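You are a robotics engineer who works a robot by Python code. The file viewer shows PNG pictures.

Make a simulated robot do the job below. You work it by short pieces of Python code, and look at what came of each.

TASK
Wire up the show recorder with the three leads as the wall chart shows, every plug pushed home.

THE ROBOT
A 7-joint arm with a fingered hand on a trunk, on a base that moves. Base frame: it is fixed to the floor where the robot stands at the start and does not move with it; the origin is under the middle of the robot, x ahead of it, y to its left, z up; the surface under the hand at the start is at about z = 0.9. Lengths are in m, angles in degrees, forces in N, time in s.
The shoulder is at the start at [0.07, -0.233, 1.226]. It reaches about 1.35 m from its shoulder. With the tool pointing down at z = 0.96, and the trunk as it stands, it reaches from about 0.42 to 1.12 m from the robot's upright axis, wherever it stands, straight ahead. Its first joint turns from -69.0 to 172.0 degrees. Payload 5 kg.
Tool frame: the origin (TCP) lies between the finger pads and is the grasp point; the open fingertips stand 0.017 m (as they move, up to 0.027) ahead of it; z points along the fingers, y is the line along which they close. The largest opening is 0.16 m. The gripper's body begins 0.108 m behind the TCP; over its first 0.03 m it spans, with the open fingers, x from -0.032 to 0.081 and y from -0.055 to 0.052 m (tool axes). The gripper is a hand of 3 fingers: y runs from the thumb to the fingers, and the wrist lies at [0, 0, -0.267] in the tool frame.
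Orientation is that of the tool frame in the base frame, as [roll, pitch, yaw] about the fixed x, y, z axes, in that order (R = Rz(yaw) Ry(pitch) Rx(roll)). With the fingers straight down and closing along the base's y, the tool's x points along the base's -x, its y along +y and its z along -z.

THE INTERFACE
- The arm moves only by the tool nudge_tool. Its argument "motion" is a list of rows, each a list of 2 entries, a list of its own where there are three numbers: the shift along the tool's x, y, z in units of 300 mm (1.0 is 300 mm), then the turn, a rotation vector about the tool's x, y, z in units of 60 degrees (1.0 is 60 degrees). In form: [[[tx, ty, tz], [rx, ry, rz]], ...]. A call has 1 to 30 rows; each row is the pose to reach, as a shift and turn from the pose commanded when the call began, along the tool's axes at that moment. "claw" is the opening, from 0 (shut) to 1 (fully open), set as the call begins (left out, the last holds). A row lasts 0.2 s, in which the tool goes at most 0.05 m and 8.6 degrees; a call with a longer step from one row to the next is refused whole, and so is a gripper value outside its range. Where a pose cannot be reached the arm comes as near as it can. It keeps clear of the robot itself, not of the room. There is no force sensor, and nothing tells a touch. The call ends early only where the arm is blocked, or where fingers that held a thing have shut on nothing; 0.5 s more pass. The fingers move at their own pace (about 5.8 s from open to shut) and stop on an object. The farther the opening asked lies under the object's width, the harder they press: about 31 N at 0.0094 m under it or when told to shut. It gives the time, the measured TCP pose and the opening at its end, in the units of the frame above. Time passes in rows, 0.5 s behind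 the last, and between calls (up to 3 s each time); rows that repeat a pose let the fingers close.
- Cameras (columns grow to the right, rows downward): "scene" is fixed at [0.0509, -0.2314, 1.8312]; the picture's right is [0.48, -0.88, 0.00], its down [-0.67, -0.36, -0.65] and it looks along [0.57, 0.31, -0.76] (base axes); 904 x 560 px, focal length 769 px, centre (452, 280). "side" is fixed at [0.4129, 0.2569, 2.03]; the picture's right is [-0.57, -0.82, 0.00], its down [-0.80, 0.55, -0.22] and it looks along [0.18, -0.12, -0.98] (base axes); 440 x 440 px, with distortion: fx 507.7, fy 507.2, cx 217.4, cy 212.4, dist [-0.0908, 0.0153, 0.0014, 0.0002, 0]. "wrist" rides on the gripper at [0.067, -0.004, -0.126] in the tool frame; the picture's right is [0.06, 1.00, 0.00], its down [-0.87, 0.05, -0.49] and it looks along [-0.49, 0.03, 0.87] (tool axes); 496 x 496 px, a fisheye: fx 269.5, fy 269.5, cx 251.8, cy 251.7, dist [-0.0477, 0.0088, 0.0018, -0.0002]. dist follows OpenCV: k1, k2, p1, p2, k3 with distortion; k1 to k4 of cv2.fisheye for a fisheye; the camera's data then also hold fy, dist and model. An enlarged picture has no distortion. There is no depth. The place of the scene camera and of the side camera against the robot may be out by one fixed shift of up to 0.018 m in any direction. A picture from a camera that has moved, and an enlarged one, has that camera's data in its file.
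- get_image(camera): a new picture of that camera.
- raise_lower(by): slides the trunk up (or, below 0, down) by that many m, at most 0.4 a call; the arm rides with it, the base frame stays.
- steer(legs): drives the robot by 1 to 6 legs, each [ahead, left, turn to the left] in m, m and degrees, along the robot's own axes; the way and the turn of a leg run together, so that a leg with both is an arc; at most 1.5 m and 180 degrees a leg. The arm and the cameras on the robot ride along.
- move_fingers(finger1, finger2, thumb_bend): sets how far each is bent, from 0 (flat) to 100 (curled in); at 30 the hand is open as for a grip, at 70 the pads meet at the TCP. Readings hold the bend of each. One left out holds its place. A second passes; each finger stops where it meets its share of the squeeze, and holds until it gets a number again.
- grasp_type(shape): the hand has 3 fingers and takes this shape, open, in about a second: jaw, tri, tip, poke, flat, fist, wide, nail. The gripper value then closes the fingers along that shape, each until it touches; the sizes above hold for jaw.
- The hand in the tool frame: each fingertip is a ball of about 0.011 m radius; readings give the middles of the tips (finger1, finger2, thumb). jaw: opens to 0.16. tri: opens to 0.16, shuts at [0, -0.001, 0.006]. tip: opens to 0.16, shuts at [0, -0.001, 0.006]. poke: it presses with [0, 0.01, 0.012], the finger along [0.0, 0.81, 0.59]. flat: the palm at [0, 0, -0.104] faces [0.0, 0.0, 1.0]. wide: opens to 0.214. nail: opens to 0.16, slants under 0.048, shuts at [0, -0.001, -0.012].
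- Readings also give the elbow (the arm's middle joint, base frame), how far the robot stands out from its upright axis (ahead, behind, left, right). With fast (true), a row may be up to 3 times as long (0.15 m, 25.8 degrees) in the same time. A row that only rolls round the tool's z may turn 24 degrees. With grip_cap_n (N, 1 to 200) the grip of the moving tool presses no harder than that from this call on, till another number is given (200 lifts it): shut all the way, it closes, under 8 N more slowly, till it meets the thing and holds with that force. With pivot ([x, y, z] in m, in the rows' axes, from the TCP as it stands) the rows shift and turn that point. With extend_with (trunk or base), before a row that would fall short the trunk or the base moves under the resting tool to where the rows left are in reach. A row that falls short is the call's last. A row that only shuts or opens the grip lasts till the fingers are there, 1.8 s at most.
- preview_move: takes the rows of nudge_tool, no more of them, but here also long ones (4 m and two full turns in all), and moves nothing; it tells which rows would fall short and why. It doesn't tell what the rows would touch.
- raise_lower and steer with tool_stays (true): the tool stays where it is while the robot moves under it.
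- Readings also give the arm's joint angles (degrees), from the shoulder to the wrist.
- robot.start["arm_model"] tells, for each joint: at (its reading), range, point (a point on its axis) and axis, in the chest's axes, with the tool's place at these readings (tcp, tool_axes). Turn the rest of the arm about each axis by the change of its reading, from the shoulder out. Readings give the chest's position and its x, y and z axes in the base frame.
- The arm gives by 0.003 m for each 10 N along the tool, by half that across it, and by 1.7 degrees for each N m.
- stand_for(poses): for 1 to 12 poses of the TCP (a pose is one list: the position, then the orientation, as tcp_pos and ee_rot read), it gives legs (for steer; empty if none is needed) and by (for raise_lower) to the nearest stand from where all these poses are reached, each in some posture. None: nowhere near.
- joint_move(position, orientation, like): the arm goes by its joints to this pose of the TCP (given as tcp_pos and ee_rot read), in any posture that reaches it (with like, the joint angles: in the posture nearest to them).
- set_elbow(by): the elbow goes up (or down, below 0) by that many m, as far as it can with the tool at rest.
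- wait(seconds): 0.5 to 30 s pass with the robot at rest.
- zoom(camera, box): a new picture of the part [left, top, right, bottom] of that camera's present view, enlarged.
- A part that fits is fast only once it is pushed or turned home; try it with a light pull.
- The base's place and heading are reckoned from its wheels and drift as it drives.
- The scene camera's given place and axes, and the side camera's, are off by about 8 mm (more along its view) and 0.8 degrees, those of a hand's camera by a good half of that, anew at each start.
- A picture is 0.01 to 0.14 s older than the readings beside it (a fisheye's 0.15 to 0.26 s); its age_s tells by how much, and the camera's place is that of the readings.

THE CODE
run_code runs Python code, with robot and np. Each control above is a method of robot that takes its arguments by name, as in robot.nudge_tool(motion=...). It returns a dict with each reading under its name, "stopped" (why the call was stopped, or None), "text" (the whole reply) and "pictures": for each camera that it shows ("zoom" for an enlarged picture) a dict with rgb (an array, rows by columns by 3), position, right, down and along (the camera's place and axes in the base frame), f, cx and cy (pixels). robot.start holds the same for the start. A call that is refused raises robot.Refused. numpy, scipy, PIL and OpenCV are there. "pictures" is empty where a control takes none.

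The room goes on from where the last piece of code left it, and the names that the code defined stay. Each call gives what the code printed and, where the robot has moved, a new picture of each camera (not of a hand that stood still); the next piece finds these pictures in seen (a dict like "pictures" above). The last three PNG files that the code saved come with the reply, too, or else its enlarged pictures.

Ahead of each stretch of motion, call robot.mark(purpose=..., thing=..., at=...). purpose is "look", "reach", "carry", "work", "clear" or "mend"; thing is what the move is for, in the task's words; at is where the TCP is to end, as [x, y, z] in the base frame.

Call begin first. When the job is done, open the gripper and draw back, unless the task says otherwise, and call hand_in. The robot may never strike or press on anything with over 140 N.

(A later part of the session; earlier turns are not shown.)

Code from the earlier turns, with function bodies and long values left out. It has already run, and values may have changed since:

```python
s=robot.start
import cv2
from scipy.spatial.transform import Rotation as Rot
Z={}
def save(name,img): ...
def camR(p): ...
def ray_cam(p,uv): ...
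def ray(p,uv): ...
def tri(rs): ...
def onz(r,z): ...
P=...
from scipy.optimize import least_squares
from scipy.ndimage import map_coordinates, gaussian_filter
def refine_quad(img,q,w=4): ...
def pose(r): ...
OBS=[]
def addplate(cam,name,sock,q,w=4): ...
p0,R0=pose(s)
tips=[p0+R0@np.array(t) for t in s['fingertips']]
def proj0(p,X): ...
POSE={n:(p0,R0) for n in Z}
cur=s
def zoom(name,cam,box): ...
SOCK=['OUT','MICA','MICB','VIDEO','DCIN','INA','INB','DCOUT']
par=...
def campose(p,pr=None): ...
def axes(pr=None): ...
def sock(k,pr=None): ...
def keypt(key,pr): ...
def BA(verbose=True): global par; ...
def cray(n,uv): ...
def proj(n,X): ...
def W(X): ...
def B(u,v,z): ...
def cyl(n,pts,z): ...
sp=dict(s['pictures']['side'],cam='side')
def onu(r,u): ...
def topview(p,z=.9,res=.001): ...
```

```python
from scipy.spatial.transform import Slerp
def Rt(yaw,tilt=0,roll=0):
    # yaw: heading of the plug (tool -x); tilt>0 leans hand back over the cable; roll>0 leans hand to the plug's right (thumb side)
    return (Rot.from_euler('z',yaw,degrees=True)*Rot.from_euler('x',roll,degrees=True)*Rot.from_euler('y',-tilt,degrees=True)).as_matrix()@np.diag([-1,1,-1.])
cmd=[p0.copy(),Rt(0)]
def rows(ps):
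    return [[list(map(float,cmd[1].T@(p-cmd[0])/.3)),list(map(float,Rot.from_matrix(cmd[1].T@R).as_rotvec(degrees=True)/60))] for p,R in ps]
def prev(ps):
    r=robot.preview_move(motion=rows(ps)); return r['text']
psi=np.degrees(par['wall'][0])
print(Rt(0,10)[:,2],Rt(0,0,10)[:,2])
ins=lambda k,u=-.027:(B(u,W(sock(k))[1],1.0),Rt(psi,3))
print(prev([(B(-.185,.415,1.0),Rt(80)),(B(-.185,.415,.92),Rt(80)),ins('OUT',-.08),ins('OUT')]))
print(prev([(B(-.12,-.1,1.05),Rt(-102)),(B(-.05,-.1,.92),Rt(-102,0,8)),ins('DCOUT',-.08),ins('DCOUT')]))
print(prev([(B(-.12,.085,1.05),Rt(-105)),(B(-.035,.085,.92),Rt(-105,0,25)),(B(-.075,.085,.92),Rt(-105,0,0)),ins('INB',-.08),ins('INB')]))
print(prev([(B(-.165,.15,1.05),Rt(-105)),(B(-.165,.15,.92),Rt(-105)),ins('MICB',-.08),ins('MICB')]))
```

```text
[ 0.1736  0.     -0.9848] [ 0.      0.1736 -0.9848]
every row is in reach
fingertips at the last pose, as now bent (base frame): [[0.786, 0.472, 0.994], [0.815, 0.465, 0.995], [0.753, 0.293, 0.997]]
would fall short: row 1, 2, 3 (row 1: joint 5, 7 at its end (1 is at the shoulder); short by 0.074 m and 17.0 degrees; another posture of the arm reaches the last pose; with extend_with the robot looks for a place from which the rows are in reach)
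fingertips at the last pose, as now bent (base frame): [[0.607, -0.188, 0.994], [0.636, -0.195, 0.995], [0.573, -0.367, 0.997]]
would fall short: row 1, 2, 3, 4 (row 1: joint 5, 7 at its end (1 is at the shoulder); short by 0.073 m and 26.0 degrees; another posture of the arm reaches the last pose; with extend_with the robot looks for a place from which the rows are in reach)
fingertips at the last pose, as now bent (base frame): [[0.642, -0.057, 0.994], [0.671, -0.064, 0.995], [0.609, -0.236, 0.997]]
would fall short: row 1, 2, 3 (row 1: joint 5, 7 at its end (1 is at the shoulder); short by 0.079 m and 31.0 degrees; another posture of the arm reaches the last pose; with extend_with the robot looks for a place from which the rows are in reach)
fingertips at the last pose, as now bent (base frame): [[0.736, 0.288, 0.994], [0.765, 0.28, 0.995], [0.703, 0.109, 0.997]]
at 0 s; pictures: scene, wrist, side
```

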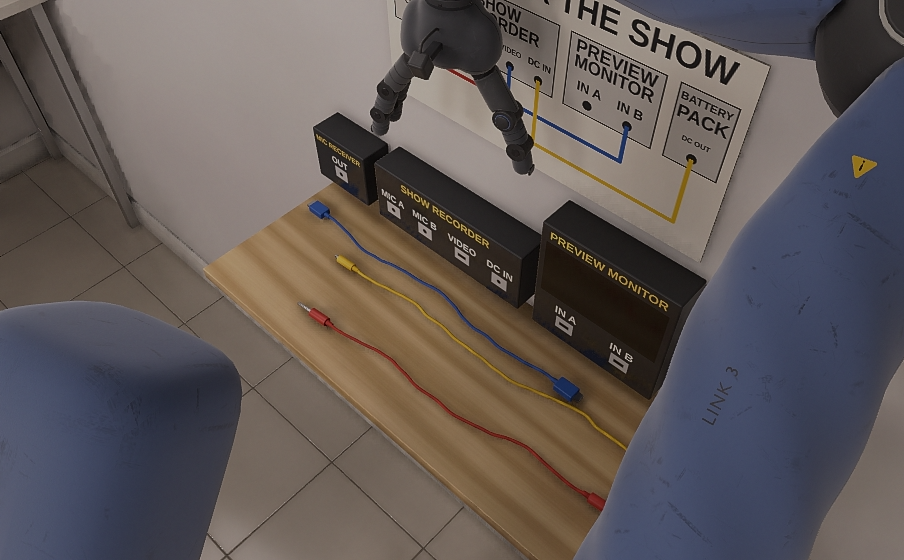

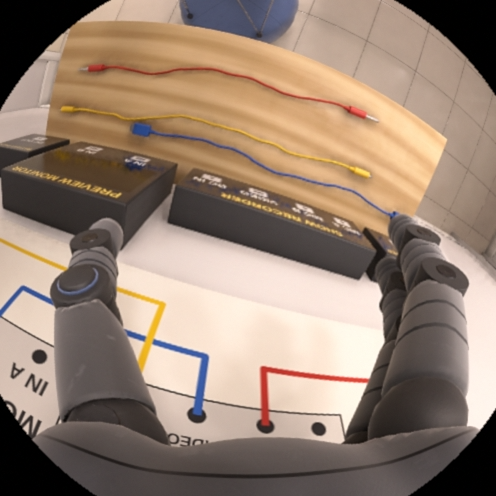

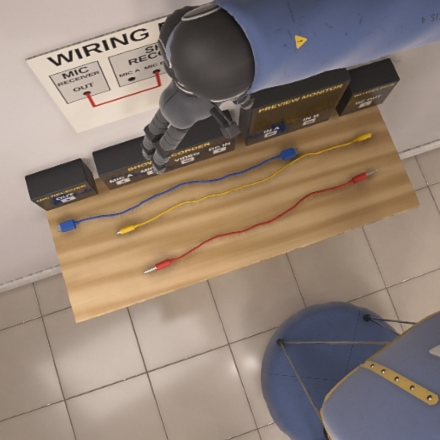

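```python
am=s['arm_model']; q0=np.array(am['at']); AX=np.array(am['axis']); AX/=np.linalg.norm(AX,axis=1)[:,None]; PT=np.array(am['point']); RG=np.array(am['range'])
def fk(q,dz=0):
    R=np.eye(3);t=np.zeros(3);pts=[]
    for i in range(7):
        pts.append(R@PT[i]+t)
        Ri=cv2.Rodrigues(AX[i]*np.radians(q[i]-q0[i]))[0]
        t=R@(PT[i]-Ri@PT[i])+t;R=R@Ri
    C=np.array(s['chest axes']).T; c=np.array(s['chest position'])+[0,0,dz]
    return c+C@(R@np.array(am['tcp'])+t),C@R@np.array(am['tool_axes']).T,np.array(pts)@C.T+c
def ik(p,R,qi,fix=None,dz=0):
    def f(q):
        a,b,_=fk(q,dz); r=np.r_[(a-p)*1000,np.degrees(cv2.Rodrigues(R.T@b)[0].ravel())*5]
        return np.r_[r,(q[fix[0]]-fix[1])] if fix else np.r_[r,(q-qi)*.02]
    so=least_squares(f,qi); return so.x,np.linalg.norm(so.fun[:6])
print(fk(q0)[2])
for nm,(p,R) in dict(yelR=(B(-.05,-.1,.92),Rt(-102,0,8)),blueR=(B(-.075,.085,.92),Rt(-105)),blueRr=(B(-.035,.085,.92),Rt(-105,0,25)),redR=(B(-.165,.15,.92),Rt(-105)),redR2=(B(-.165,.38,.92),Rt(-105)),redL=(B(-.185,.415,.92),Rt(80)),OUT=ins('OUT'),INB=ins('INB')).items():
    print(nm); q=q0.copy(); q[6]=q0[6]-np.degrees(np.arctan2(-R[1,0],-R[0,0]))
    for j5 in(-80,-60,-40,-20,0,20):
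        q,e=ik(p,R,q,(4,j5)); pts=fk(q)[2]; print('  ',q.round(0),round(e,1),'elbow',pts[3].round(2),'u',W(pts[3])[0].round(2))
```

```text
[[ 0.0698 -0.1444  1.225 ]
 [ 0.0698 -0.2323  1.2249]
 [ 0.1931 -0.2596  1.3364]
 [ 0.4907 -0.2869  1.5946]
 [ 0.6184  0.1192  1.5843]
 [ 0.6796  0.1089  1.5135]
 [ 0.6798  0.1089  1.4585]]
yelR
   [ 111.   52. -109.  135.  -80.   -0.  183.] 0.0 elbow [ 0.42 -0.66  1.35] u -0.1
   [ 131.   44. -137.  135.  -60.    2.  184.] 0.0 elbow [ 0.41 -0.6   1.48] u -0.13
   [ 142.   31. -156.  136.  -40.    3.  186.] 0.0 elbow [ 0.4  -0.51  1.59] u -0.16
   [ 147.   16. -170.  136.  -20.    4.  188.] 0.0 elbow [ 0.39 -0.38  1.66] u -0.2
   [ 148.    0. -183.  136.    0.    4.  190.] 0.0 elbow [ 0.4  -0.24  1.68] u -0.23
   [ 146.  -15. -196.  136.   20.    4.  192.] 0.0 elbow [ 0.41 -0.09  1.65] u -0.26
blueR
   [ 105.   32. -102.  124.  -80.    9.  196.] 0.0 elbow [ 0.55 -0.5   1.35] u -0.02
   [ 121.   26. -123.  125.  -60.   13.  199.] 0.0 elbow [ 0.52 -0.45  1.48] u -0.05
   [ 133.   16. -140.  125.  -40.   17.  203.] 0.0 elbow [ 0.49 -0.37  1.58] u -0.11
   [ 141.    4. -154.  126.  -20.   18.  207.] 0.0 elbow [ 0.45 -0.26  1.64] u -0.18
   [ 146.   -9. -167.  126.   -0.   19.  211.] 0.0 elbow [ 0.41 -0.13  1.66] u -0.25
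   [ 148.  -23. -179.  126.   20.   18.  216.] 0.0 elbow [ 0.37 -0.01  1.64] u -0.32
blueRr
   [ 112.   25. -112.  132.  -80.  -15.  210.] 0.0 elbow [ 0.56 -0.43  1.41] u -0.02
   [ 127.   16. -130.  132.  -60.  -12.  212.] 0.0 elbow [ 0.52 -0.36  1.53] u -0.08
   [ 138.    4. -145.  133.  -40.  -10.  215.] 0.0 elbow [ 0.47 -0.25  1.62] u -0.16
   [ 145.  -10. -158.  133.  -20.   -9.  217.] 0.0 elbow [ 0.41 -0.12  1.66] u -0.25
   [ 150.  -25. -169.  133.    0.   -8.  220.] 0.0 elbow [0.35 0.02 1.64] u -0.34
   [ 152.  -42. -181.  133.   20.   -9.  223.] 0.0 elbow [0.3  0.14 1.58] u -0.42
redR
   [104.  22. -98. 128. -80.   8. 211.] 0.0 elbow [ 0.59 -0.41  1.35] u -0.0
   [ 119.   18. -116.  129.  -60.   12.  213.] 0.0 elbow [ 0.55 -0.37  1.48] u -0.05
   [ 132.    9. -132.  130.  -40.   14.  216.] 0.0 elbow [ 0.5  -0.3   1.58] u -0.12
   [ 142.   -2. -145.  130.  -20.   16.  219.] 0.0 elbow [ 0.44 -0.19  1.65] u -0.21
   [ 150.  -15. -156.  130.    0.   17.  223.] 0.0 elbow [ 0.37 -0.07  1.67] u -0.3
   [ 155.  -29. -167.  130.   20.   16.  226.] 0.0 elbow [0.31 0.05 1.65] u -0.39
redR2
   [103.  -0. -97. 102. -80.  11. 208.] 0.0 elbow [ 0.62 -0.19  1.34] u -0.03
   [ 117.   -4. -113.  104.  -60.   20.  213.] 0.0 elbow [ 0.58 -0.16  1.46] u -0.08
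   [ 128.  -10. -126.  106.  -40.   26.  220.] 0.0 elbow [ 0.51 -0.11  1.55] u -0.15
   [ 138.  -17. -137.  107.  -20.   29.  228.] 0.0 elbow [ 0.44 -0.04  1.6 ] u -0.24
   [ 146.  -26. -147.  107.    0.   30.  236.] 0.0 elbow [0.37 0.04 1.61] u -0.33
   [ 152.  -37. -157.  107.   20.   29.  245.] 0.0 elbow [0.31 0.12 1.6 ] u -0.41
redL
   [103.  -4. -97.  99. -80.  11.  23.] 0.0 elbow [ 0.61 -0.15  1.34] u -0.05
   [ 117.   -8. -112.  101.  -60.   21.   29.] 0.0 elbow [ 0.57 -0.12  1.46] u -0.1
   [ 128.  -13. -124.  103.  -40.   27.   37.] 0.0 elbow [ 0.51 -0.07  1.54] u -0.17
   [ 138.  -20. -135.  104.  -20.   31.   46.] 0.0 elbow [ 0.44 -0.01  1.59] u -0.25
   [ 146.  -29. -145.  105.    0.   32.   54.] 0.0 elbow [0.37 0.06 1.61] u -0.34
   [ 153.  -38. -154.  104.   20.   31.   63.] 0.0 elbow [0.3  0.13 1.59] u -0.42
OUT
   [ 111.  -22. -108.   55.  -80.   27.   91.] 0.0 elbow [0.55 0.01 1.39] u -0.15
   [ 120.  -24. -124.   62.  -60.   43.  104.] 0.0 elbow [0.51 0.02 1.46] u -0.19
   [ 127.  -27. -136.   66.  -40.   50.  118.] 0.0 elbow [0.48 0.04 1.5 ] u -0.23
   [ 132.  -30. -145.   69.  -20.   54.  133.] 0.0 elbow [0.45 0.07 1.52] u -0.26
   [ 135.  -34. -154.   70.   -0.   55.  147.] 0.0 elbow [0.42 0.09 1.52] u -0.3
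   [ 136.  -38. -164.   69.   20.   54.  161.] 0.0 elbow [0.4  0.12 1.51] u -0.33
INB
   [ 116.   38. -106.  123.  -80.   14.   99.] 0.0 elbow [ 0.49 -0.55  1.42] u -0.06
   [ 132.   31. -128.  124.  -60.   19.  102.] 0.0 elbow [ 0.45 -0.5   1.54] u -0.11
   [ 144.   21. -146.  125.  -40.   22.  106.] 0.0 elbow [ 0.41 -0.41  1.63] u -0.17
   [ 150.    8. -160.  126.  -20.   24.  110.] 0.0 elbow [ 0.38 -0.3   1.69] u -0.24
   [ 154.   -5. -173.  126.   -0.   25.  114.] 0.0 elbow [ 0.35 -0.18  1.71] u -0.29
   [ 154.  -19. -185.  126.   20.   24.  119.] 0.0 elbow [ 0.34 -0.05  1.69] u -0.34
at 0 s; pictures: none, as the robot has not moved
```

```python
def ikb(p,R,stand,dz,qi=None):
    x,y,h=stand; Rb=Rot.from_euler('z',h,degrees=True).as_matrix(); o=np.array([x,y,0])
    pl=Rb.T@(p-o); Rl=Rb.T@R
    q=np.array([120,15,-115,115,-70,15,90.]); q[6]=90+np.degrees(np.arctan2(pl[1]+.23,pl[0]-.07))-np.degrees(np.arctan2(-Rl[1,0],-Rl[0,0]))
    out=[]
    for j5 in(-80,-55,-30):
        q,e=ik(pl,Rl,q,(4,j5),dz); m=np.minimum(q-RG[:,0],RG[:,1]-q); m[4]=99
        el=Rb@fk(q,dz)[2][3]+o
        out.append((q.copy(),m.min() if e<1 else -99,m.argmin()+1,el))
    return out
T=dict(yelR=(B(-.05,-.1,.92),Rt(-102,0,8)),blueR=(B(-.075,.085,.92),Rt(-105)),blueRr=(B(-.035,.085,.92),Rt(-105,0,25)),redR=(B(-.165,.15,.92),Rt(-105)),redL=(B(-.185,.415,.92),Rt(80)),OUT=ins('OUT'),INB=ins('INB'),DCOUT=ins('DCOUT'))
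n_,t_,_=axes()
for lab,st,dz in [('here',(0,0,0),-.3),('here',(0,0,0),-.45),('.35',(*(t_*.35)[:2],0),-.2),('.5',(*(t_*.5)[:2],0),0),('.5',(*(t_*.5)[:2],0),-.2),('.6',(*(t_*.6)[:2],0),0),('y.55',(0,.55,0),0),('y.4',(0,.4,0),0),('y.4',(0,.4,0),-.2)]:
    print(lab,np.round(st,2),dz)
    for k,(p,R) in T.items():
        print('   %-7s'%k,' | '.join('j7 %4d m %3d(j%d) el %s'%(q[6],m,j,W(el).round(2)) for q,m,j,el in ikb(p,R,st,dz)))
```

```text
0.4  -0.38  1.29] | j7   69 m -15(j3) el [-0.48 -0.32  1.32] | j7   82 m -26(j3) el [-0.52 -0.27  1.33]
.35 [0.09 0.34 0.  ] -0.2
   yelR    j7  135 m -37(j3) el [-0.45 -0.35  1.27] | j7  139 m -49(j3) el [-0.49 -0.26  1.41] | j7  143 m -59(j3) el [-0.48 -0.13  1.51]
   blueR   j7  162 m   1(j3) el [-0.31 -0.28  1.31] | j7  165 m -22(j3) el [-0.38 -0.19  1.44] | j7  168 m -38(j3) el [-0.42 -0.06  1.53]
   blueRr  j7  170 m   1(j7) el [-0.33 -0.32  1.26] | j7  170 m -22(j3) el [-0.41 -0.25  1.4 ] | j7  171 m -38(j3) el [-0.46 -0.11  1.52]
   redR    j7  180 m  -8(j7) el [-0.29 -0.27  1.3 ] | j7  180 m -11(j3) el [-0.39 -0.2   1.44] | j7  180 m -29(j3) el [-0.46 -0.07  1.54]
   redL    j7   23 m   9(j4) el [-0.09 -0.01  1.31] | j7   25 m   9(j4) el [-0.2   0.    1.44] | j7   28 m   7(j3) el [-0.32  0.07  1.54]
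   OUT     j7   98 m  38(j2) el [-0.11  0.14  1.38] | j7  106 m  21(j3) el [-0.21  0.16  1.47] | j7  116 m   5(j3) el [-0.3   0.22  1.52]
   INB     j7   59 m -10(j3) el [-0.37 -0.27  1.36] | j7   63 m -30(j3) el [-0.43 -0.17  1.47] | j7   69 m -45(j3) el [-0.46 -0.05  1.55]
   DCOUT   j7   41 m -31(j3) el [-0.44 -0.29  1.36] | j7   46 m -46(j3) el [-0.47 -0.19  1.47] | j7   54 m -59(j3) el [-0.47 -0.07  1.54]
.5 [0.13 0.48 0.  ] 0
   yelR    j7  115 m  27(j4) el [-0.5  -0.26  1.29] | j7  120 m  26(j4) el [-0.47 -0.21  1.46] | j7  126 m  15(j2) el [-0.41 -0.12  1.58]
   blueR   j7  144 m -32(j3) el [-0.36 -0.22  1.35] | j7  147 m -44(j3) el [-0.35 -0.15  1.51] | j7  151 m -54(j3) el [-0.31 -0.03  1.62]
   blueRr  j7  142 m   6(j4) el [-0.44 -0.26  1.21] | j7  144 m   6(j4) el [-0.43 -0.23  1.4 ] | j7  145 m   5(j4) el [-0.39 -0.14  1.55]
   redR    j7  159 m -29(j3) el [-0.36 -0.22  1.35] | j7  159 m -42(j3) el [-0.36 -0.15  1.52] | j7  159 m -52(j3) el [-0.33 -0.02  1.64]
   redL    j7   17 m  -3(j4) el [-0.08  0.01  1.35] | j7   16 m  -2(j4) el [-0.13  0.06  1.52] | j7   14 m -10(j3) el [-0.19  0.19  1.64]
   OUT     j7  101 m  23(j4) el [-0.04  0.15  1.42] | j7  105 m  17(j3) el [-0.11  0.2   1.57] | j7  111 m  -2(j3) el [-0.2   0.29  1.66]
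   INB     j7   45 m  23(j4) el [-0.4  -0.22  1.4 ] | j7   49 m  20(j2) el [-0.4  -0.14  1.55] | j7   54 m   3(j2) el [-0.37 -0.02  1.65]
   DCOUT   j7   27 m  34(j4) el [-0.46 -0.23  1.4 ] | j7   33 m  21(j2) el [-0.44 -0.16  1.54] | j7   41 m   7(j2) el [-0.39 -0.06  1.63]
.5 [0.13 0.48 0.  ] -0.2
   yelR    j7  115 m  28(j2) el [-0.52 -0.21  1.26] | j7  120 m  12(j2) el [-0.52 -0.13  1.4 ] | j7  127 m   0(j2) el [-0.49 -0.02  1.49]
   blueR   j7  142 m -30(j3) el [-0.42 -0.17  1.31] | j7  145 m -44(j3) el [-0.46 -0.07  1.44] | j7  149 m -56(j3) el [-0.45  0.06  1.53]
   blueRr  j7  147 m -41(j3) el [-0.46 -0.24  1.19] | j7  148 m -49(j3) el [-0.52 -0.17  1.35] | j7  150 m -58(j3) el [-0.53 -0.04  1.48]
   redR    j7  156 m -25(j3) el [-0.45 -0.18  1.3 ] | j7  157 m -40(j3) el [-0.51 -0.08  1.44] | j7  157 m -52(j3) el [-0.52  0.06  1.54]
   redL    j7   13 m   1(j4) el [-0.17 -0.02  1.3 ] | j7   13 m   1(j4) el [-0.29  0.01  1.44] | j7   13 m -10(j3) el [-0.4   0.12  1.54]
   OUT     j7   94 m  30(j4) el [-0.14  0.14  1.38] | j7  100 m  14(j3) el [-0.24  0.18  1.48] | j7  108 m  -3(j3) el [-0.33  0.26  1.54]
   INB     j7   39 m -33(j3) el [-0.45 -0.15  1.36] | j7   45 m -48(j3) el [-0.48 -0.04  1.47] | j7   52 m -60(j3) el [-0.47  0.07  1.54]
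   DCOUT   j7   22 m  19(j2) el [-0.48 -0.15  1.36] | j7   29 m   4(j2) el [-0.48 -0.06  1.46] | j7   39 m  -6(j2) el [-0.46  0.04  1.52]
.6 [0.16 0.58 0.  ] 0
   yelR    j7  102 m  38(j4) el [-0.52 -0.16  1.29] | j7  108 m  29(j2) el [-0.5  -0.12  1.45] | j7  117 m  17(j2) el [-0.43 -0.04  1.56]
   blueR   j7  130 m  21(j4) el [-0.43 -0.14  1.35] | j7  134 m  20(j4) el [-0.41 -0.07  1.5 ] | j7  139 m   9(j2) el [-0.35  0.04  1.61]
   blueRr  j7  126 m  13(j4) el [-0.52 -0.17  1.18] | j7  128 m  13(j4) el [-0.52 -0.15  1.36] | j7  132 m  12(j4) el [-0.47 -0.08  1.52]
   redR    j7  143 m   6(j4) el [-0.46 -0.15  1.35] | j7  144 m   6(j4) el [-0.44 -0.08  1.51] | j7  145 m   5(j4) el [-0.39  0.04  1.63]
   redL    j7    4 m  -5(j4) el [-0.17 -0.01  1.35] | j7    2 m  -5(j4) el [-0.2   0.06  1.52] | j7    0 m -25(j3) el [-0.23  0.2   1.64]
   OUT     j7   96 m  17(j4) el [-0.08  0.15  1.42] | j7   99 m  10(j3) el [-0.15  0.21  1.57] | j7  103 m -10(j3) el [-0.22  0.32  1.67]
   INB     j7   32 m  31(j4) el [-0.44 -0.13  1.4 ] | j7   37 m  21(j2) el [-0.43 -0.06  1.54] | j7   44 m   6(j2) el [-0.39  0.05  1.64]
   DCOUT   j7   14 m  36(j2) el [-0.47 -0.14  1.39] | j7   22 m  22(j2) el [-0.45 -0.07  1.53] | j7   32 m  10(j2) el [-0.39  0.02  1.61]
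y.55 [0.   0.55 0.  ] 0
   yelR    j7  107 m -37(j3) el [-0.51 -0.2   1.29] | j7  116 m -48(j3) el [-0.5  -0.16  1.44] | j7  126 m -59(j3) el [-0.45 -0.07  1.54]
   blueR   j7  133 m -179(j3) el [-0.42 -0.15  1.35] | j7  139 m -211(j3) el [-0.41 -0.08  1.49] | j7  147 m -226(j3) el [-0.38  0.03  1.59]
   blueRr  j7  130 m -45(j3) el [-0.5  -0.2   1.19] | j7  136 m -36(j3) el [-0.5  -0.18  1.37] | j7  143 m -47(j3) el [-0.46 -0.09  1.53]
   redR    j7  146 m  -4(j3) el [-0.45 -0.17  1.35] | j7  150 m -32(j3) el [-0.44 -0.09  1.5 ] | j7  154 m -46(j3) el [-0.41  0.03  1.62]
   redL    j7   -6 m  14(j4) el [-0.25 -0.    1.35] | j7   -3 m   3(j3) el [-0.28  0.06  1.51] | j7    0 m -17(j3) el [-0.32  0.19  1.62]
   OUT     j7   81 m  37(j3) el [-0.19  0.17  1.41] | j7   89 m  10(j3) el [-0.24  0.23  1.54] | j7   98 m  -9(j3) el [-0.3   0.32  1.63]
   INB     j7   34 m  36(j2) el [-0.44 -0.15  1.4 ] | j7   42 m  20(j2) el [-0.44 -0.07  1.53] | j7   52 m   5(j2) el [-0.41  0.03  1.61]
   DCOUT   j7   18 m -24(j3) el [-0.47 -0.16  1.39] | j7   28 m -45(j3) el [-0.46 -0.1   1.51] | j7   40 m -59(j3) el [-0.42 -0.01  1.59]
y.4 [0.  0.4 0. ] 0
   yelR    j7  127 m -18(j3) el [-0.45 -0.34  1.3 ] | j7  132 m -41(j3) el [-0.44 -0.28  1.46] | j7  139 m -52(j3) el [-0.4  -0.18  1.58]
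   blueR   j7  152 m  18(j3) el [-0.32 -0.26  1.35] | j7  156 m -17(j3) el [-0.33 -0.19  1.5 ] | j7  162 m -35(j3) el [-0.32 -0.06  1.61]
   blueRr  j7  154 m  15(j4) el [-0.37 -0.3   1.25] | j7  157 m -14(j3) el [-0.37 -0.26  1.43] | j7  161 m -34(j3) el [-0.35 -0.14  1.57]
   redR    j7  168 m   3(j7) el [-0.31 -0.25  1.35] | j7  170 m -12(j3) el [-0.32 -0.18  1.51] | j7  172 m -31(j3) el [-0.33 -0.04  1.63]
   redL    j7    9 m  15(j4) el [-0.14 -0.    1.35] | j7   12 m  14(j4) el [-0.19  0.05  1.51] | j7   16 m  -4(j3) el [-0.26  0.16  1.62]
   OUT     j7   90 m  41(j3) el [-0.13  0.15  1.41] | j7   98 m  17(j3) el [-0.19  0.2   1.54] | j7  109 m  -1(j3) el [-0.26  0.28  1.62]
   INB     j7   53 m   4(j3) el [-0.36 -0.27  1.4 ] | j7   58 m -25(j3) el [-0.38 -0.19  1.55] | j7   66 m -41(j3) el [-0.37 -0.07  1.64]
   DCOUT   j7   37 m -17(j3) el [-0.43 -0.3   1.4 ] | j7   44 m -39(j3) el [-0.43 -0.23  1.54] | j7   53 m -53(j3) el [-0.4  -0.12  1.63]
y.4 [0.  0.4 0. ] -0.2
   yelR    j7  126 m -26(j3) el [-0.49 -0.3   1.27] | j7  132 m -43(j3) el [-0.51 -0.21  1.4 ] | j7  140 m -56(j3) el [-0.5  -0.1   1.49]
   blueR   j7  149 m   0(j3) el [-0.38 -0.22  1.31] | j7  154 m -24(j3) el [-0.43 -0.13  1.44] | j7  161 m -40(j3) el [-0.45 -0.01  1.51]
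   blueRr  j7  156 m   9(j3) el [-0.4  -0.28  1.22] | j7  159 m -22(j3) el [-0.46 -0.21  1.38] | j7  163 m -39(j3) el [-0.49 -0.09  1.49]
   redR    j7  165 m   6(j7) el [-0.39 -0.22  1.31] | j7  167 m -17(j3) el [-0.46 -0.14  1.44] | j7  171 m -34(j3) el [-0.5  -0.01  1.53]
   redL    j7    6 m  19(j4) el [-0.21 -0.02  1.31] | j7   10 m  16(j3) el [-0.31  0.02  1.44] | j7   14 m  -3(j3) el [-0.41  0.11  1.53]
   OUT     j7   84 m  34(j3) el [-0.21  0.17  1.37] | j7   94 m  13(j3) el [-0.3   0.2   1.46] | j7  106 m  -2(j3) el [-0.37  0.26  1.5 ]
   INB     j7   47 m -189(j3) el [-0.42 -0.2   1.36] | j7   54 m -210(j3) el [-0.46 -0.11  1.47] | j7   63 m -225(j3) el [-0.48 -0.01  1.53]
   DCOUT   j7   32 m  19(j2) el [-0.47 -0.23  1.36] | j7   40 m   5(j2) el [-0.49 -0.14  1.46] | j7   51 m  -7(j2) el [-0.48 -0.04  1.51]
at 0 s; pictures: none, as the robot has not moved
```

```python
def ikm(p,R,stand,dz):
    x,y,h=stand; Rb=Rot.from_euler('z',h,degrees=True).as_matrix(); o=np.array([x,y,0])
    pl=Rb.T@(p-o); Rl=Rb.T@R
    q=np.array([115,25,-110,120,-70,10,90.]); q[6]=90+np.degrees(np.arctan2(pl[1]+.23,pl[0]-.07))-np.degrees(np.arctan2(-Rl[1,0],-Rl[0,0]))
    def f(q):
        a,b,_=fk(q,dz); m=np.minimum(q-RG[:,0],RG[:,1]-q)
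        return np.r_[(a-pl)*1000,np.degrees(cv2.Rodrigues(Rl.T@b)[0].ravel())*5,np.maximum(0,30-m)**2*.002]
    for it in range(40):
        r=f(q); J=np.array([(f(q+np.eye(7)[i]*.01)-r)/.01 for i in range(7)]).T
        d=-np.linalg.solve(J.T@J+1e-4*np.eye(7),J.T@r); q=q+d*min(1,8/np.abs(d).max())
        if np.abs(d).max()<.1:break
    m=np.minimum(q-RG[:,0],RG[:,1]-q); pts=fk(q,dz)[2]@Rb.T+o
    return q,m.min(),m.argmin()+1,pts
def clear(pts,p,cam):
    o=np.array(s['pictures'][cam]['position']); d=(p-o)/np.linalg.norm(p-o)
    S=np.vstack([np.linspace(pts[1],pts[3],12),np.linspace(pts[3],pts[4],12),np.linspace(pts[4],pts[6],4)])
    return np.linalg.norm(np.cross(S-o,d),axis=1).min()
T.update(MICB=ins('MICB'),VIDEO=ins('VIDEO'),DCIN=ins('DCIN'),redR2=(B(-.165,.35,.92),Rt(-105)))
for st,dz in [((0,0,0),0),((0,0,0),-.3),((0,0,0),-.5),((0,.3,-15),-.2),((0,.4,-15),0),((0,.4,-30),0),((0,.4,-30),-.2),((.05,.45,-30),0),((.05,.55,-30),0),((.1,.65,-40),0)]:
    o=[]
    for k,(p,R) in T.items():
        q,m,j,pts=ikm(p,R,st,dz); o.append('%s %d(j%d) u%.2f'%(k,m,j,W(pts[3])[0])+(' c%.2f/%.2f'%(clear(pts,p,'scene'),clear(pts,p,'side')) if k.isupper() else ''))
    print(st,dz,'\n   ',' | '.join(o))
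```

```text
(0, 0, 0) 0 
    yelR -11(j7) u-0.11 | blueR -24(j7) u-0.02 | blueRr -38(j7) u-0.02 | redR -38(j7) u-0.00 | redL 15(j2) u-0.09 | OUT 0(j2) u-0.17 c0.11/0.02 | INB 19(j4) u-0.10 c0.11/0.08 | DCOUT 14(j4) u-0.16 c0.11/0.10 | MICB 20(j2) u-0.10 c0.14/0.05 | VIDEO 26(j3) u-0.09 c0.14/0.05 | DCIN 25(j3) u-0.09 c0.13/0.06 | redR2 -35(j7) u-0.02
(0, 0, 0) -0.3 
    yelR -3(j7) u-0.27 | blueR -16(j7) u-0.15 | blueRr -25(j7) u-0.17 | redR -29(j7) u-0.10 | redL 17(j2) u-0.23 | OUT -5(j2) u-0.33 c0.03/0.02 | INB 13(j1) u-0.27 c0.08/0.08 | DCOUT 7(j5) u-0.30 c0.08/0.10 | MICB 16(j2) u-0.26 c0.05/0.00 | VIDEO 21(j1) u-0.25 c0.06/0.03 | DCIN 20(j1) u-0.25 c0.07/0.05 | redR2 -26(j7) u-0.10
(0, 0, 0) -0.5 
    yelR 0(j1) u-0.37 | blueR 1(j7) u-0.33 | blueRr -9(j7) u-0.31 | redR -10(j7) u-0.30 | redL 11(j1) u-0.37 | OUT -6(j2) u-0.29 c0.01/0.03 | INB 1(j1) u-0.40 c0.01/0.05 | DCOUT -3(j5) u-0.41 c0.01/0.07 | MICB 0(j3) u-0.39 c0.05/0.01 | VIDEO 2(j3) u-0.39 c0.06/0.00 | DCIN 5(j3) u-0.39 c0.05/0.01 | redR2 -8(j7) u-0.30
(0, 0.3, -15) -0.2 
    yelR 10(j5) u-0.45 | blueR 10(j7) u-0.36 | blueRr 2(j7) u-0.37 | redR -3(j7) u-0.35 | redL 28(j5) u-0.30 | OUT 12(j2) u-0.30 c0.01/0.02 | INB 12(j5) u-0.40 c0.03/0.08 | DCOUT 6(j5) u-0.44 c0.03/0.10 | MICB 23(j3) u-0.31 c0.02/0.02 | VIDEO 22(j3) u-0.32 c0.02/0.02 | DCIN 20(j3) u-0.34 c0.03/0.04 | redR2 -15(j7) u-0.23
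(0, 0.4, -15) 0 
    yelR 14(j5) u-0.45 | blueR 16(j5) u-0.34 | blueRr 16(j7) u-0.38 | redR 5(j7) u-0.34 | redL 23(j4) u-0.23 | OUT 21(j2) u-0.23 c0.04/0.03 | INB 13(j5) u-0.38 c0.05/0.08 | DCOUT 9(j5) u-0.43 c0.04/0.10 | MICB 23(j3) u-0.25 c0.00/0.04 | VIDEO 22(j3) u-0.27 c0.02/0.05 | DCIN 20(j5) u-0.29 c0.05/0.06 | redR2 -10(j7) u-0.22
(0, 0.4, -30) 0 
    yelR 20(j5) u-0.46 | blueR 21(j5) u-0.37 | blueRr 19(j7) u-0.41 | redR 9(j7) u-0.37 | redL 23(j2) u-0.28 | OUT 6(j2) u-0.27 c0.04/0.01 | INB 19(j5) u-0.40 c0.02/0.08 | DCOUT 16(j5) u-0.45 c0.02/0.10 | MICB 22(j2) u-0.30 c0.03/0.03 | VIDEO 25(j3) u-0.32 c0.02/0.05 | DCIN 24(j3) u-0.34 c0.03/0.06 | redR2 -4(j7) u-0.27
(0, 0.4, -30) -0.2 
    yelR 16(j5) u-0.51 | blueR 19(j5) u-0.44 | blueRr 17(j7) u-0.47 | redR 11(j7) u-0.47 | redL 26(j2) u-0.39 | OUT 4(j2) u-0.36 c0.09/0.04 | INB 15(j3) u-0.46 c0.05/0.07 | DCOUT 11(j5) u-0.48 c0.04/0.10 | MICB 21(j2) u-0.39 c0.07/0.00 | VIDEO 23(j3) u-0.40 c0.07/0.02 | DCIN 21(j3) u-0.42 c0.06/0.03 | redR2 -1(j7) u-0.35
(0.05, 0.45, -30) 0 
    yelR 19(j5) u-0.48 | blueR 20(j5) u-0.38 | blueRr 23(j7) u-0.43 | redR 12(j7) u-0.39 | redL 24(j4) u-0.27 | OUT 13(j2) u-0.24 c0.05/0.02 | INB 18(j5) u-0.41 c0.01/0.08 | DCOUT 15(j5) u-0.45 c0.01/0.10 | MICB 26(j3) u-0.29 c0.04/0.04 | VIDEO 25(j3) u-0.31 c0.02/0.05 | DCIN 23(j3) u-0.33 c0.02/0.06 | redR2 -4(j7) u-0.27
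(0.05, 0.55, -30) 0 
    yelR 18(j5) u-0.51 | blueR 18(j5) u-0.43 | blueRr 27(j5) u-0.50 | redR 19(j5) u-0.46 | redL 23(j4) u-0.33 | OUT 20(j2) u-0.28 c0.09/0.01 | INB 16(j5) u-0.45 c0.05/0.08 | DCOUT 13(j5) u-0.47 c0.05/0.10 | MICB 24(j3) u-0.33 c0.06/0.03 | VIDEO 22(j3) u-0.36 c0.04/0.04 | DCIN 21(j5) u-0.38 c0.04/0.06 | redR2 5(j7) u-0.34
(0.1, 0.65, -40) 0 
    yelR 19(j5) u-0.52 | blueR 18(j5) u-0.47 | blueRr 28(j5) u-0.56 | redR 19(j5) u-0.52 | redL 25(j4) u-0.40 | OUT 20(j2) u-0.32 c0.13/0.01 | INB 16(j5) u-0.47 c0.11/0.08 | DCOUT 13(j5) u-0.47 c0.11/0.09 | MICB 24(j3) u-0.38 c0.12/0.02 | VIDEO 23(j3) u-0.41 c0.12/0.03 | DCIN 21(j3) u-0.43 c0.12/0.04 | redR2 16(j7) u-0.42
at 0 s; pictures: none, as the robot has not moved
```

```python
def vis(p,pts,st,cam):
    Rb=Rot.from_euler('z',st[2],degrees=True).as_matrix(); o=np.array([st[0],st[1],0])
    pl=Rb.T@(p-o); uv=proj(dict(s['pictures'][cam],cam=cam),pl)
    return '%.2f(%d,%d)'%(clear((pts-o)@Rb,pl,cam),*uv)
for st,dz in [((.06,.48,-33),0),((.08,.52,-35),0),((.1,.5,-40),0)]:
    print(st,dz,W(np.array([st[0],st[1],0])))
    for k,(p,R) in T.items():
        q,m,j,pts=ikm(p,R,st,dz); print('   %s %d(j%d) u%.2f'%(k,m,j,W(pts[3])[0]),vis(p,pts,st,'scene'),vis(p,pts,st,'side'))
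a=zoom('t1','wrist',[270,0,470,200]); save('m1.png',a['rgb'])
print(proj('t1',np.array([[.08,.52,0],[.08,.85,0],[-.22,.52,0],[.38,.52,0]])))
```

```text
(0.06, 0.48, -33) 0 [-0.7463  0.4789  0.    ]
   yelR 20(j5) u-0.49 0.12(774,344) 0.11(320,36)
   blueR 20(j5) u-0.40 0.13(644,340) 0.09(284,96)
   blueRr 27(j7) u-0.46 0.06(644,319) 0.10(270,86)
   redR 16(j7) u-0.42 0.12(596,386) 0.08(299,138)
   redL 24(j4) u-0.29 0.12(406,371) 0.04(235,232)
   OUT 13(j2) u-0.26 0.14(322,238) 0.02(129,237)
   INB 18(j5) u-0.43 0.14(699,286) 0.11(288,49)
   DCOUT 15(j5) u-0.46 0.14(800,298) 0.12(322,8)
   MICB 26(j3) u-0.31 0.13(449,254) 0.06(187,167)
   VIDEO 25(j3) u-0.33 0.13(501,261) 0.07(210,140)
   DCIN 23(j3) u-0.35 0.13(551,267) 0.08(231,116)
   redR2 -1(j7) u-0.29 0.12(454,366) 0.05(246,204)
(0.08, 0.52, -35) 0 [-0.7375  0.5228  0.    ]
   yelR 20(j5) u-0.50 0.12(787,339) 0.12(321,28)
   blueR 19(j5) u-0.42 0.13(658,339) 0.10(287,88)
   blueRr 28(j5) u-0.48 0.06(657,317) 0.10(273,79)
   redR 20(j5) u-0.44 0.12(613,386) 0.08(303,130)
   redL 22(j4) u-0.31 0.12(422,377) 0.04(244,225)
   OUT 15(j2) u-0.26 0.14(333,245) 0.02(139,234)
   INB 18(j5) u-0.44 0.14(713,283) 0.11(290,41)
   DCOUT 15(j5) u-0.47 0.14(813,293) 0.12(322,0)
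   MICB 26(j3) u-0.32 0.13(461,258) 0.06(195,162)
   VIDEO 24(j3) u-0.34 0.13(514,263) 0.07(216,134)
   DCIN 23(j3) u-0.37 0.13(564,268) 0.08(236,109)
   redR2 1(j7) u-0.32 0.12(470,370) 0.05(254,197)
(0.1, 0.5, -40) 0 [-0.7129  0.5087  0.    ]
   yelR 21(j5) u-0.50 0.12(733,320) 0.11(295,43)
   blueR 21(j5) u-0.41 0.13(609,328) 0.09(266,108)
   blueRr 28(j5) u-0.48 0.06(607,307) 0.10(252,100)
   redR 19(j7) u-0.43 0.12(567,378) 0.08(286,149)
   redL 22(j4) u-0.30 0.12(377,383) 0.03(235,252)
   OUT 10(j2) u-0.25 0.14(278,256) 0.01(129,272)
   INB 20(j5) u-0.44 0.14(658,269) 0.10(265,61)
   DCOUT 17(j5) u-0.47 0.14(754,273) 0.12(294,16)
   MICB 25(j2) u-0.31 0.13(409,261) 0.05(179,193)
   VIDEO 26(j3) u-0.34 0.13(462,263) 0.06(199,163)
   DCIN 25(j3) u-0.36 0.13(512,264) 0.07(217,136)
   redR2 0(j7) u-0.31 0.12(425,373) 0.04(242,222)
[[ 99.0055 228.7315]
 [180.5976 236.1022]
 [125.958   97.8817]
 [ 79.3288 324.2583]]
at 0 s; pictures: m1.png
```

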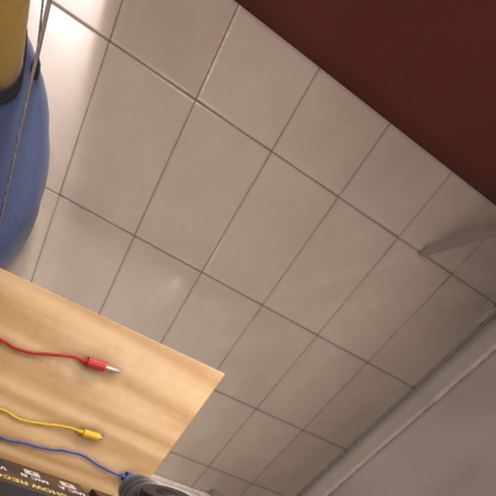

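```python
th=np.radians(-38); A=np.array([[np.sin(th),-(1-np.cos(th))],[1-np.cos(th),np.sin(th)]])/th
v=np.linalg.solve(A,[.09,.49]); print(v)
for n in Z: Z[n]['old']=True
robot.mark(purpose='reach',thing='red lead, left plug',at=[.70,.15,1.24])
cur=robot.steer(legs=[[float(v[0]),float(v[1]),-38]])
print(cur['text'])
for c,p in cur['pictures'].items(): print(c,p['position'],p['along'])
```

```text
[-0.0758  0.5018]
time: 3.1
tcp_pos: [0.6924, 0.1446, 1.2429]
ee_rot: [179.7, -0.1, 142.3]
finger_gap: 0.1599
shape: jaw
bend: [30.0, 30.0, 30.0]
fingertips: [[0.015, 0.09, 0.0058], [-0.0145, 0.0903, 0.0065], [-0.0003, -0.0925, 0.0047]]
joint angles: [132.1, 9.4, -102.6, 92.3, -83.7, 41.0, 80.5]
elbow: [0.2993, -0.0497, 1.5938]
trunk travel left (down, up): [-0.616, 0.324]
robot x, y, heading: [0.0844, 0.4827, -37.7]
stands out: [0.746, 0.28, 0.28, 0.371]
chest position: [0.0872, 0.4771, 1.2251]
chest axes: [[0.7914, -0.6112, -0.0044], [0.6112, 0.7914, 0.0023], [0.0021, -0.0045, 1.0]]
at 3 s; pictures: scene, wrist, side
```

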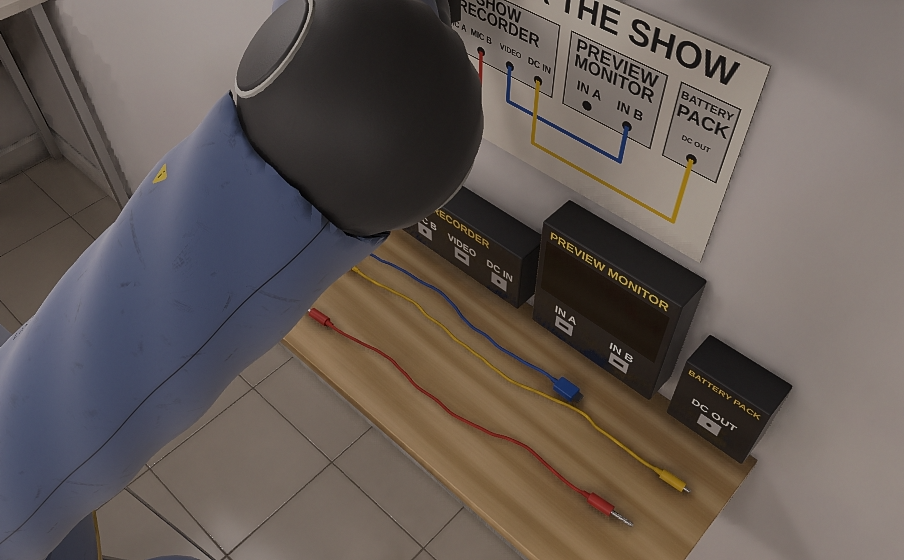

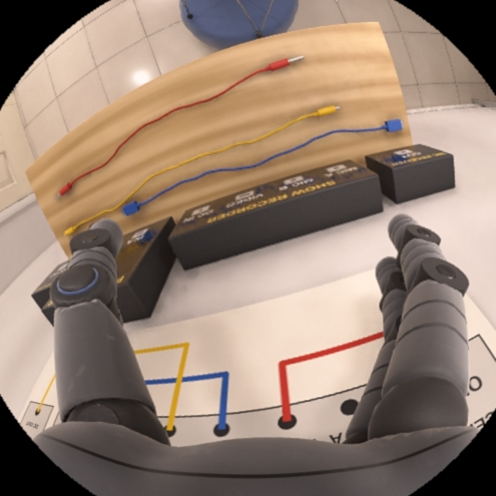

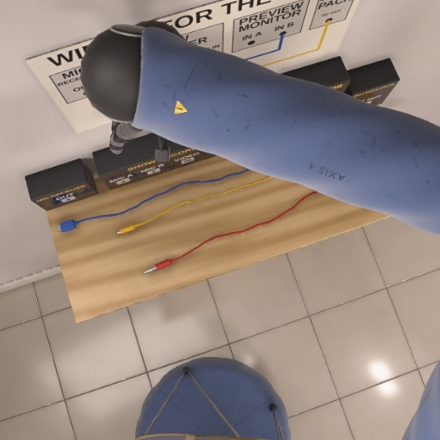

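```python
for c,p in cur['pictures'].items(): print(c,p['position'],p['along'])
for c,p in seen.items(): print(c,p['position'],p['along'])
par['odo']=np.zeros(3)
def odoT(pr):
    e=pr['odo']; R=cv2.Rodrigues(np.array([0,0,e[2]]))[0]; c=np.array([.7,.1,0]); return R,c-R@c+np.array([e[0],e[1],0])
def campose(p,pr=None):
    pr=pr or par; e=pr[p['cam']]
    if '_R' not in p: p['_R']=camR(p)
    R=p['_R']; o=np.array(p['position'])+R@e[:3]; R=R@cv2.Rodrigues(e[3:])[0]
    g='G'+str(p.get('grp'))
    if g in pr: o=o+pr[g][:3]; R=R@cv2.Rodrigues(pr[g][3:])[0]
    if p.get('old') or p['cam']!='wrist':
        A,b=odoT(pr); o=A@o+b; R=A@R
    return o,R
def keypt(key,pr):
    if key[0]=='abs':
        if len(key)>2: return key[1]
        A,b=odoT(pr); return A@key[1]+b
    if key[0]=='free': return pr['F'+key[1]]
    n,t,z=axes(pr); sx,sz=[(1,1),(-1,1),(-1,-1),(1,-1),(0,0)][key[2]]
    return sock(key[1],pr)+t*sx*pr['plate'][0]+z*sz*pr['plate'][1]
for n in Z:
    if Z[n]['cam']=='wrist': Z[n]['grp']=0
par['G0']=np.zeros(6)
GRP=[1]
def full(cam):
    p=robot.get_image(camera=cam)['pictures'][cam]; p['cam']=cam
    if cam=='wrist': p['grp']=GRP[0]
    return p
def zoomat(name,cam,X,w=None):
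    f=full(cam); uv=proj(f,np.array(X)); H,Wd=f['rgb'].shape[:2]; w=w or Wd/6; h=w*H/Wd
    l=np.clip(uv[0]-w/2,0,Wd-w); t=np.clip(uv[1]-h/2,0,H-h)
    p=zoom(name,cam,[l,t,l+w,t+h])
    if cam=='wrist': p['grp']=GRP[0]
    return p
def autoplate(name,k,rng=25,add=True,corners=range(4),sig=.7):
    p=Z[name]; q=proj(p,np.array([keypt(('pl',k,i),par) for i in range(4)]))
    g=gaussian_filter(p['rgb'].astype(float).mean(2),1); c=q.mean(0); Pi=[];Po=[]
    for i in range(4):
        a,b=q[i],q[(i+1)%4]; t=(b-a)/np.linalg.norm(b-a); n=np.array([-t[1],t[0]]); n*=np.sign(n@(a-c))
        for l in np.linspace(.1,.9,10): Pi.append(a+(b-a)*l-2*n);Po.append(a+(b-a)*l+2*n)
    Pi=np.array(Pi);Po=np.array(Po); S=np.mgrid[-rng:rng+1,-rng:rng+1].reshape(2,-1).T
    val=lambda P:map_coordinates(g,[(P[None,:,1]+S[:,None,1]),(P[None,:,0]+S[:,None,0])],order=1,mode='nearest')
    sc=np.minimum(val(Pi)-val(Po),50).mean(1); sh=S[sc.argmax()]
    q2=refine_quad(p['rgb'],q+sh,3)
    print(name,k,'shift',(q2-q).mean(0).round(1),'score',sc.max().round(0),'shape',np.abs(q2-q-(q2-q).mean(0)).max().round(1))
    if add:
        OBS[:]=[o for o in OBS if not(o[1]==name and o[3][0]=='pl' and o[3][1]==k)]
        for i in corners: OBS.append((p['cam'],name,q2[i],('pl',k,i),sig/p['f']))
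        if 'grp' in p: par.setdefault('G%d'%p['grp'],np.zeros(6))
    im=p['rgb'].copy()
    for x in q2: cv2.circle(im,tuple(np.int32(np.round(x))),2,(0,255,0),-1)
    return im
ims=[]
for k in['OUT','MICA','MICB','DCIN']:
    zoomat('w1'+k,'wrist',sock(k)); ims.append(autoplate('w1'+k,k,60))
save('m1.png',np.vstack([np.hstack(ims[:2]),np.hstack(ims[2:])]))
zoom('sDC','scene',[630,405,780,498]); save('m2.png',autoplate('sDC','DCOUT'))
zoom('sRR','scene',[550,460,700,553]); save('m3.png',Z['sRR']['rgb'])
```

```text
scene [ 0.0509 -0.2314  1.8312] [ 0.5687  0.3073 -0.763 ]
wrist [0.6381 0.181  1.3708] [ 0.4066 -0.2728 -0.872 ]
side [0.4129 0.2569 2.03  ] [ 0.1804 -0.1242 -0.9757]
w1OUT OUT shift [-28.4   3. ] score 49.0 shape 1.0
w1MICA MICA shift [-39.4   4.1] score 50.0 shape 1.5
w1MICB MICB shift [-42.5   4.4] score 50.0 shape 1.6
w1DCIN DCIN shift [-41.3   3.4] score 50.0 shape 1.6
sDC DCOUT shift [0.7 0.5] score 50.0 shape 0.5
at 3 s; pictures: m1.png, m2.png, m3.png
```

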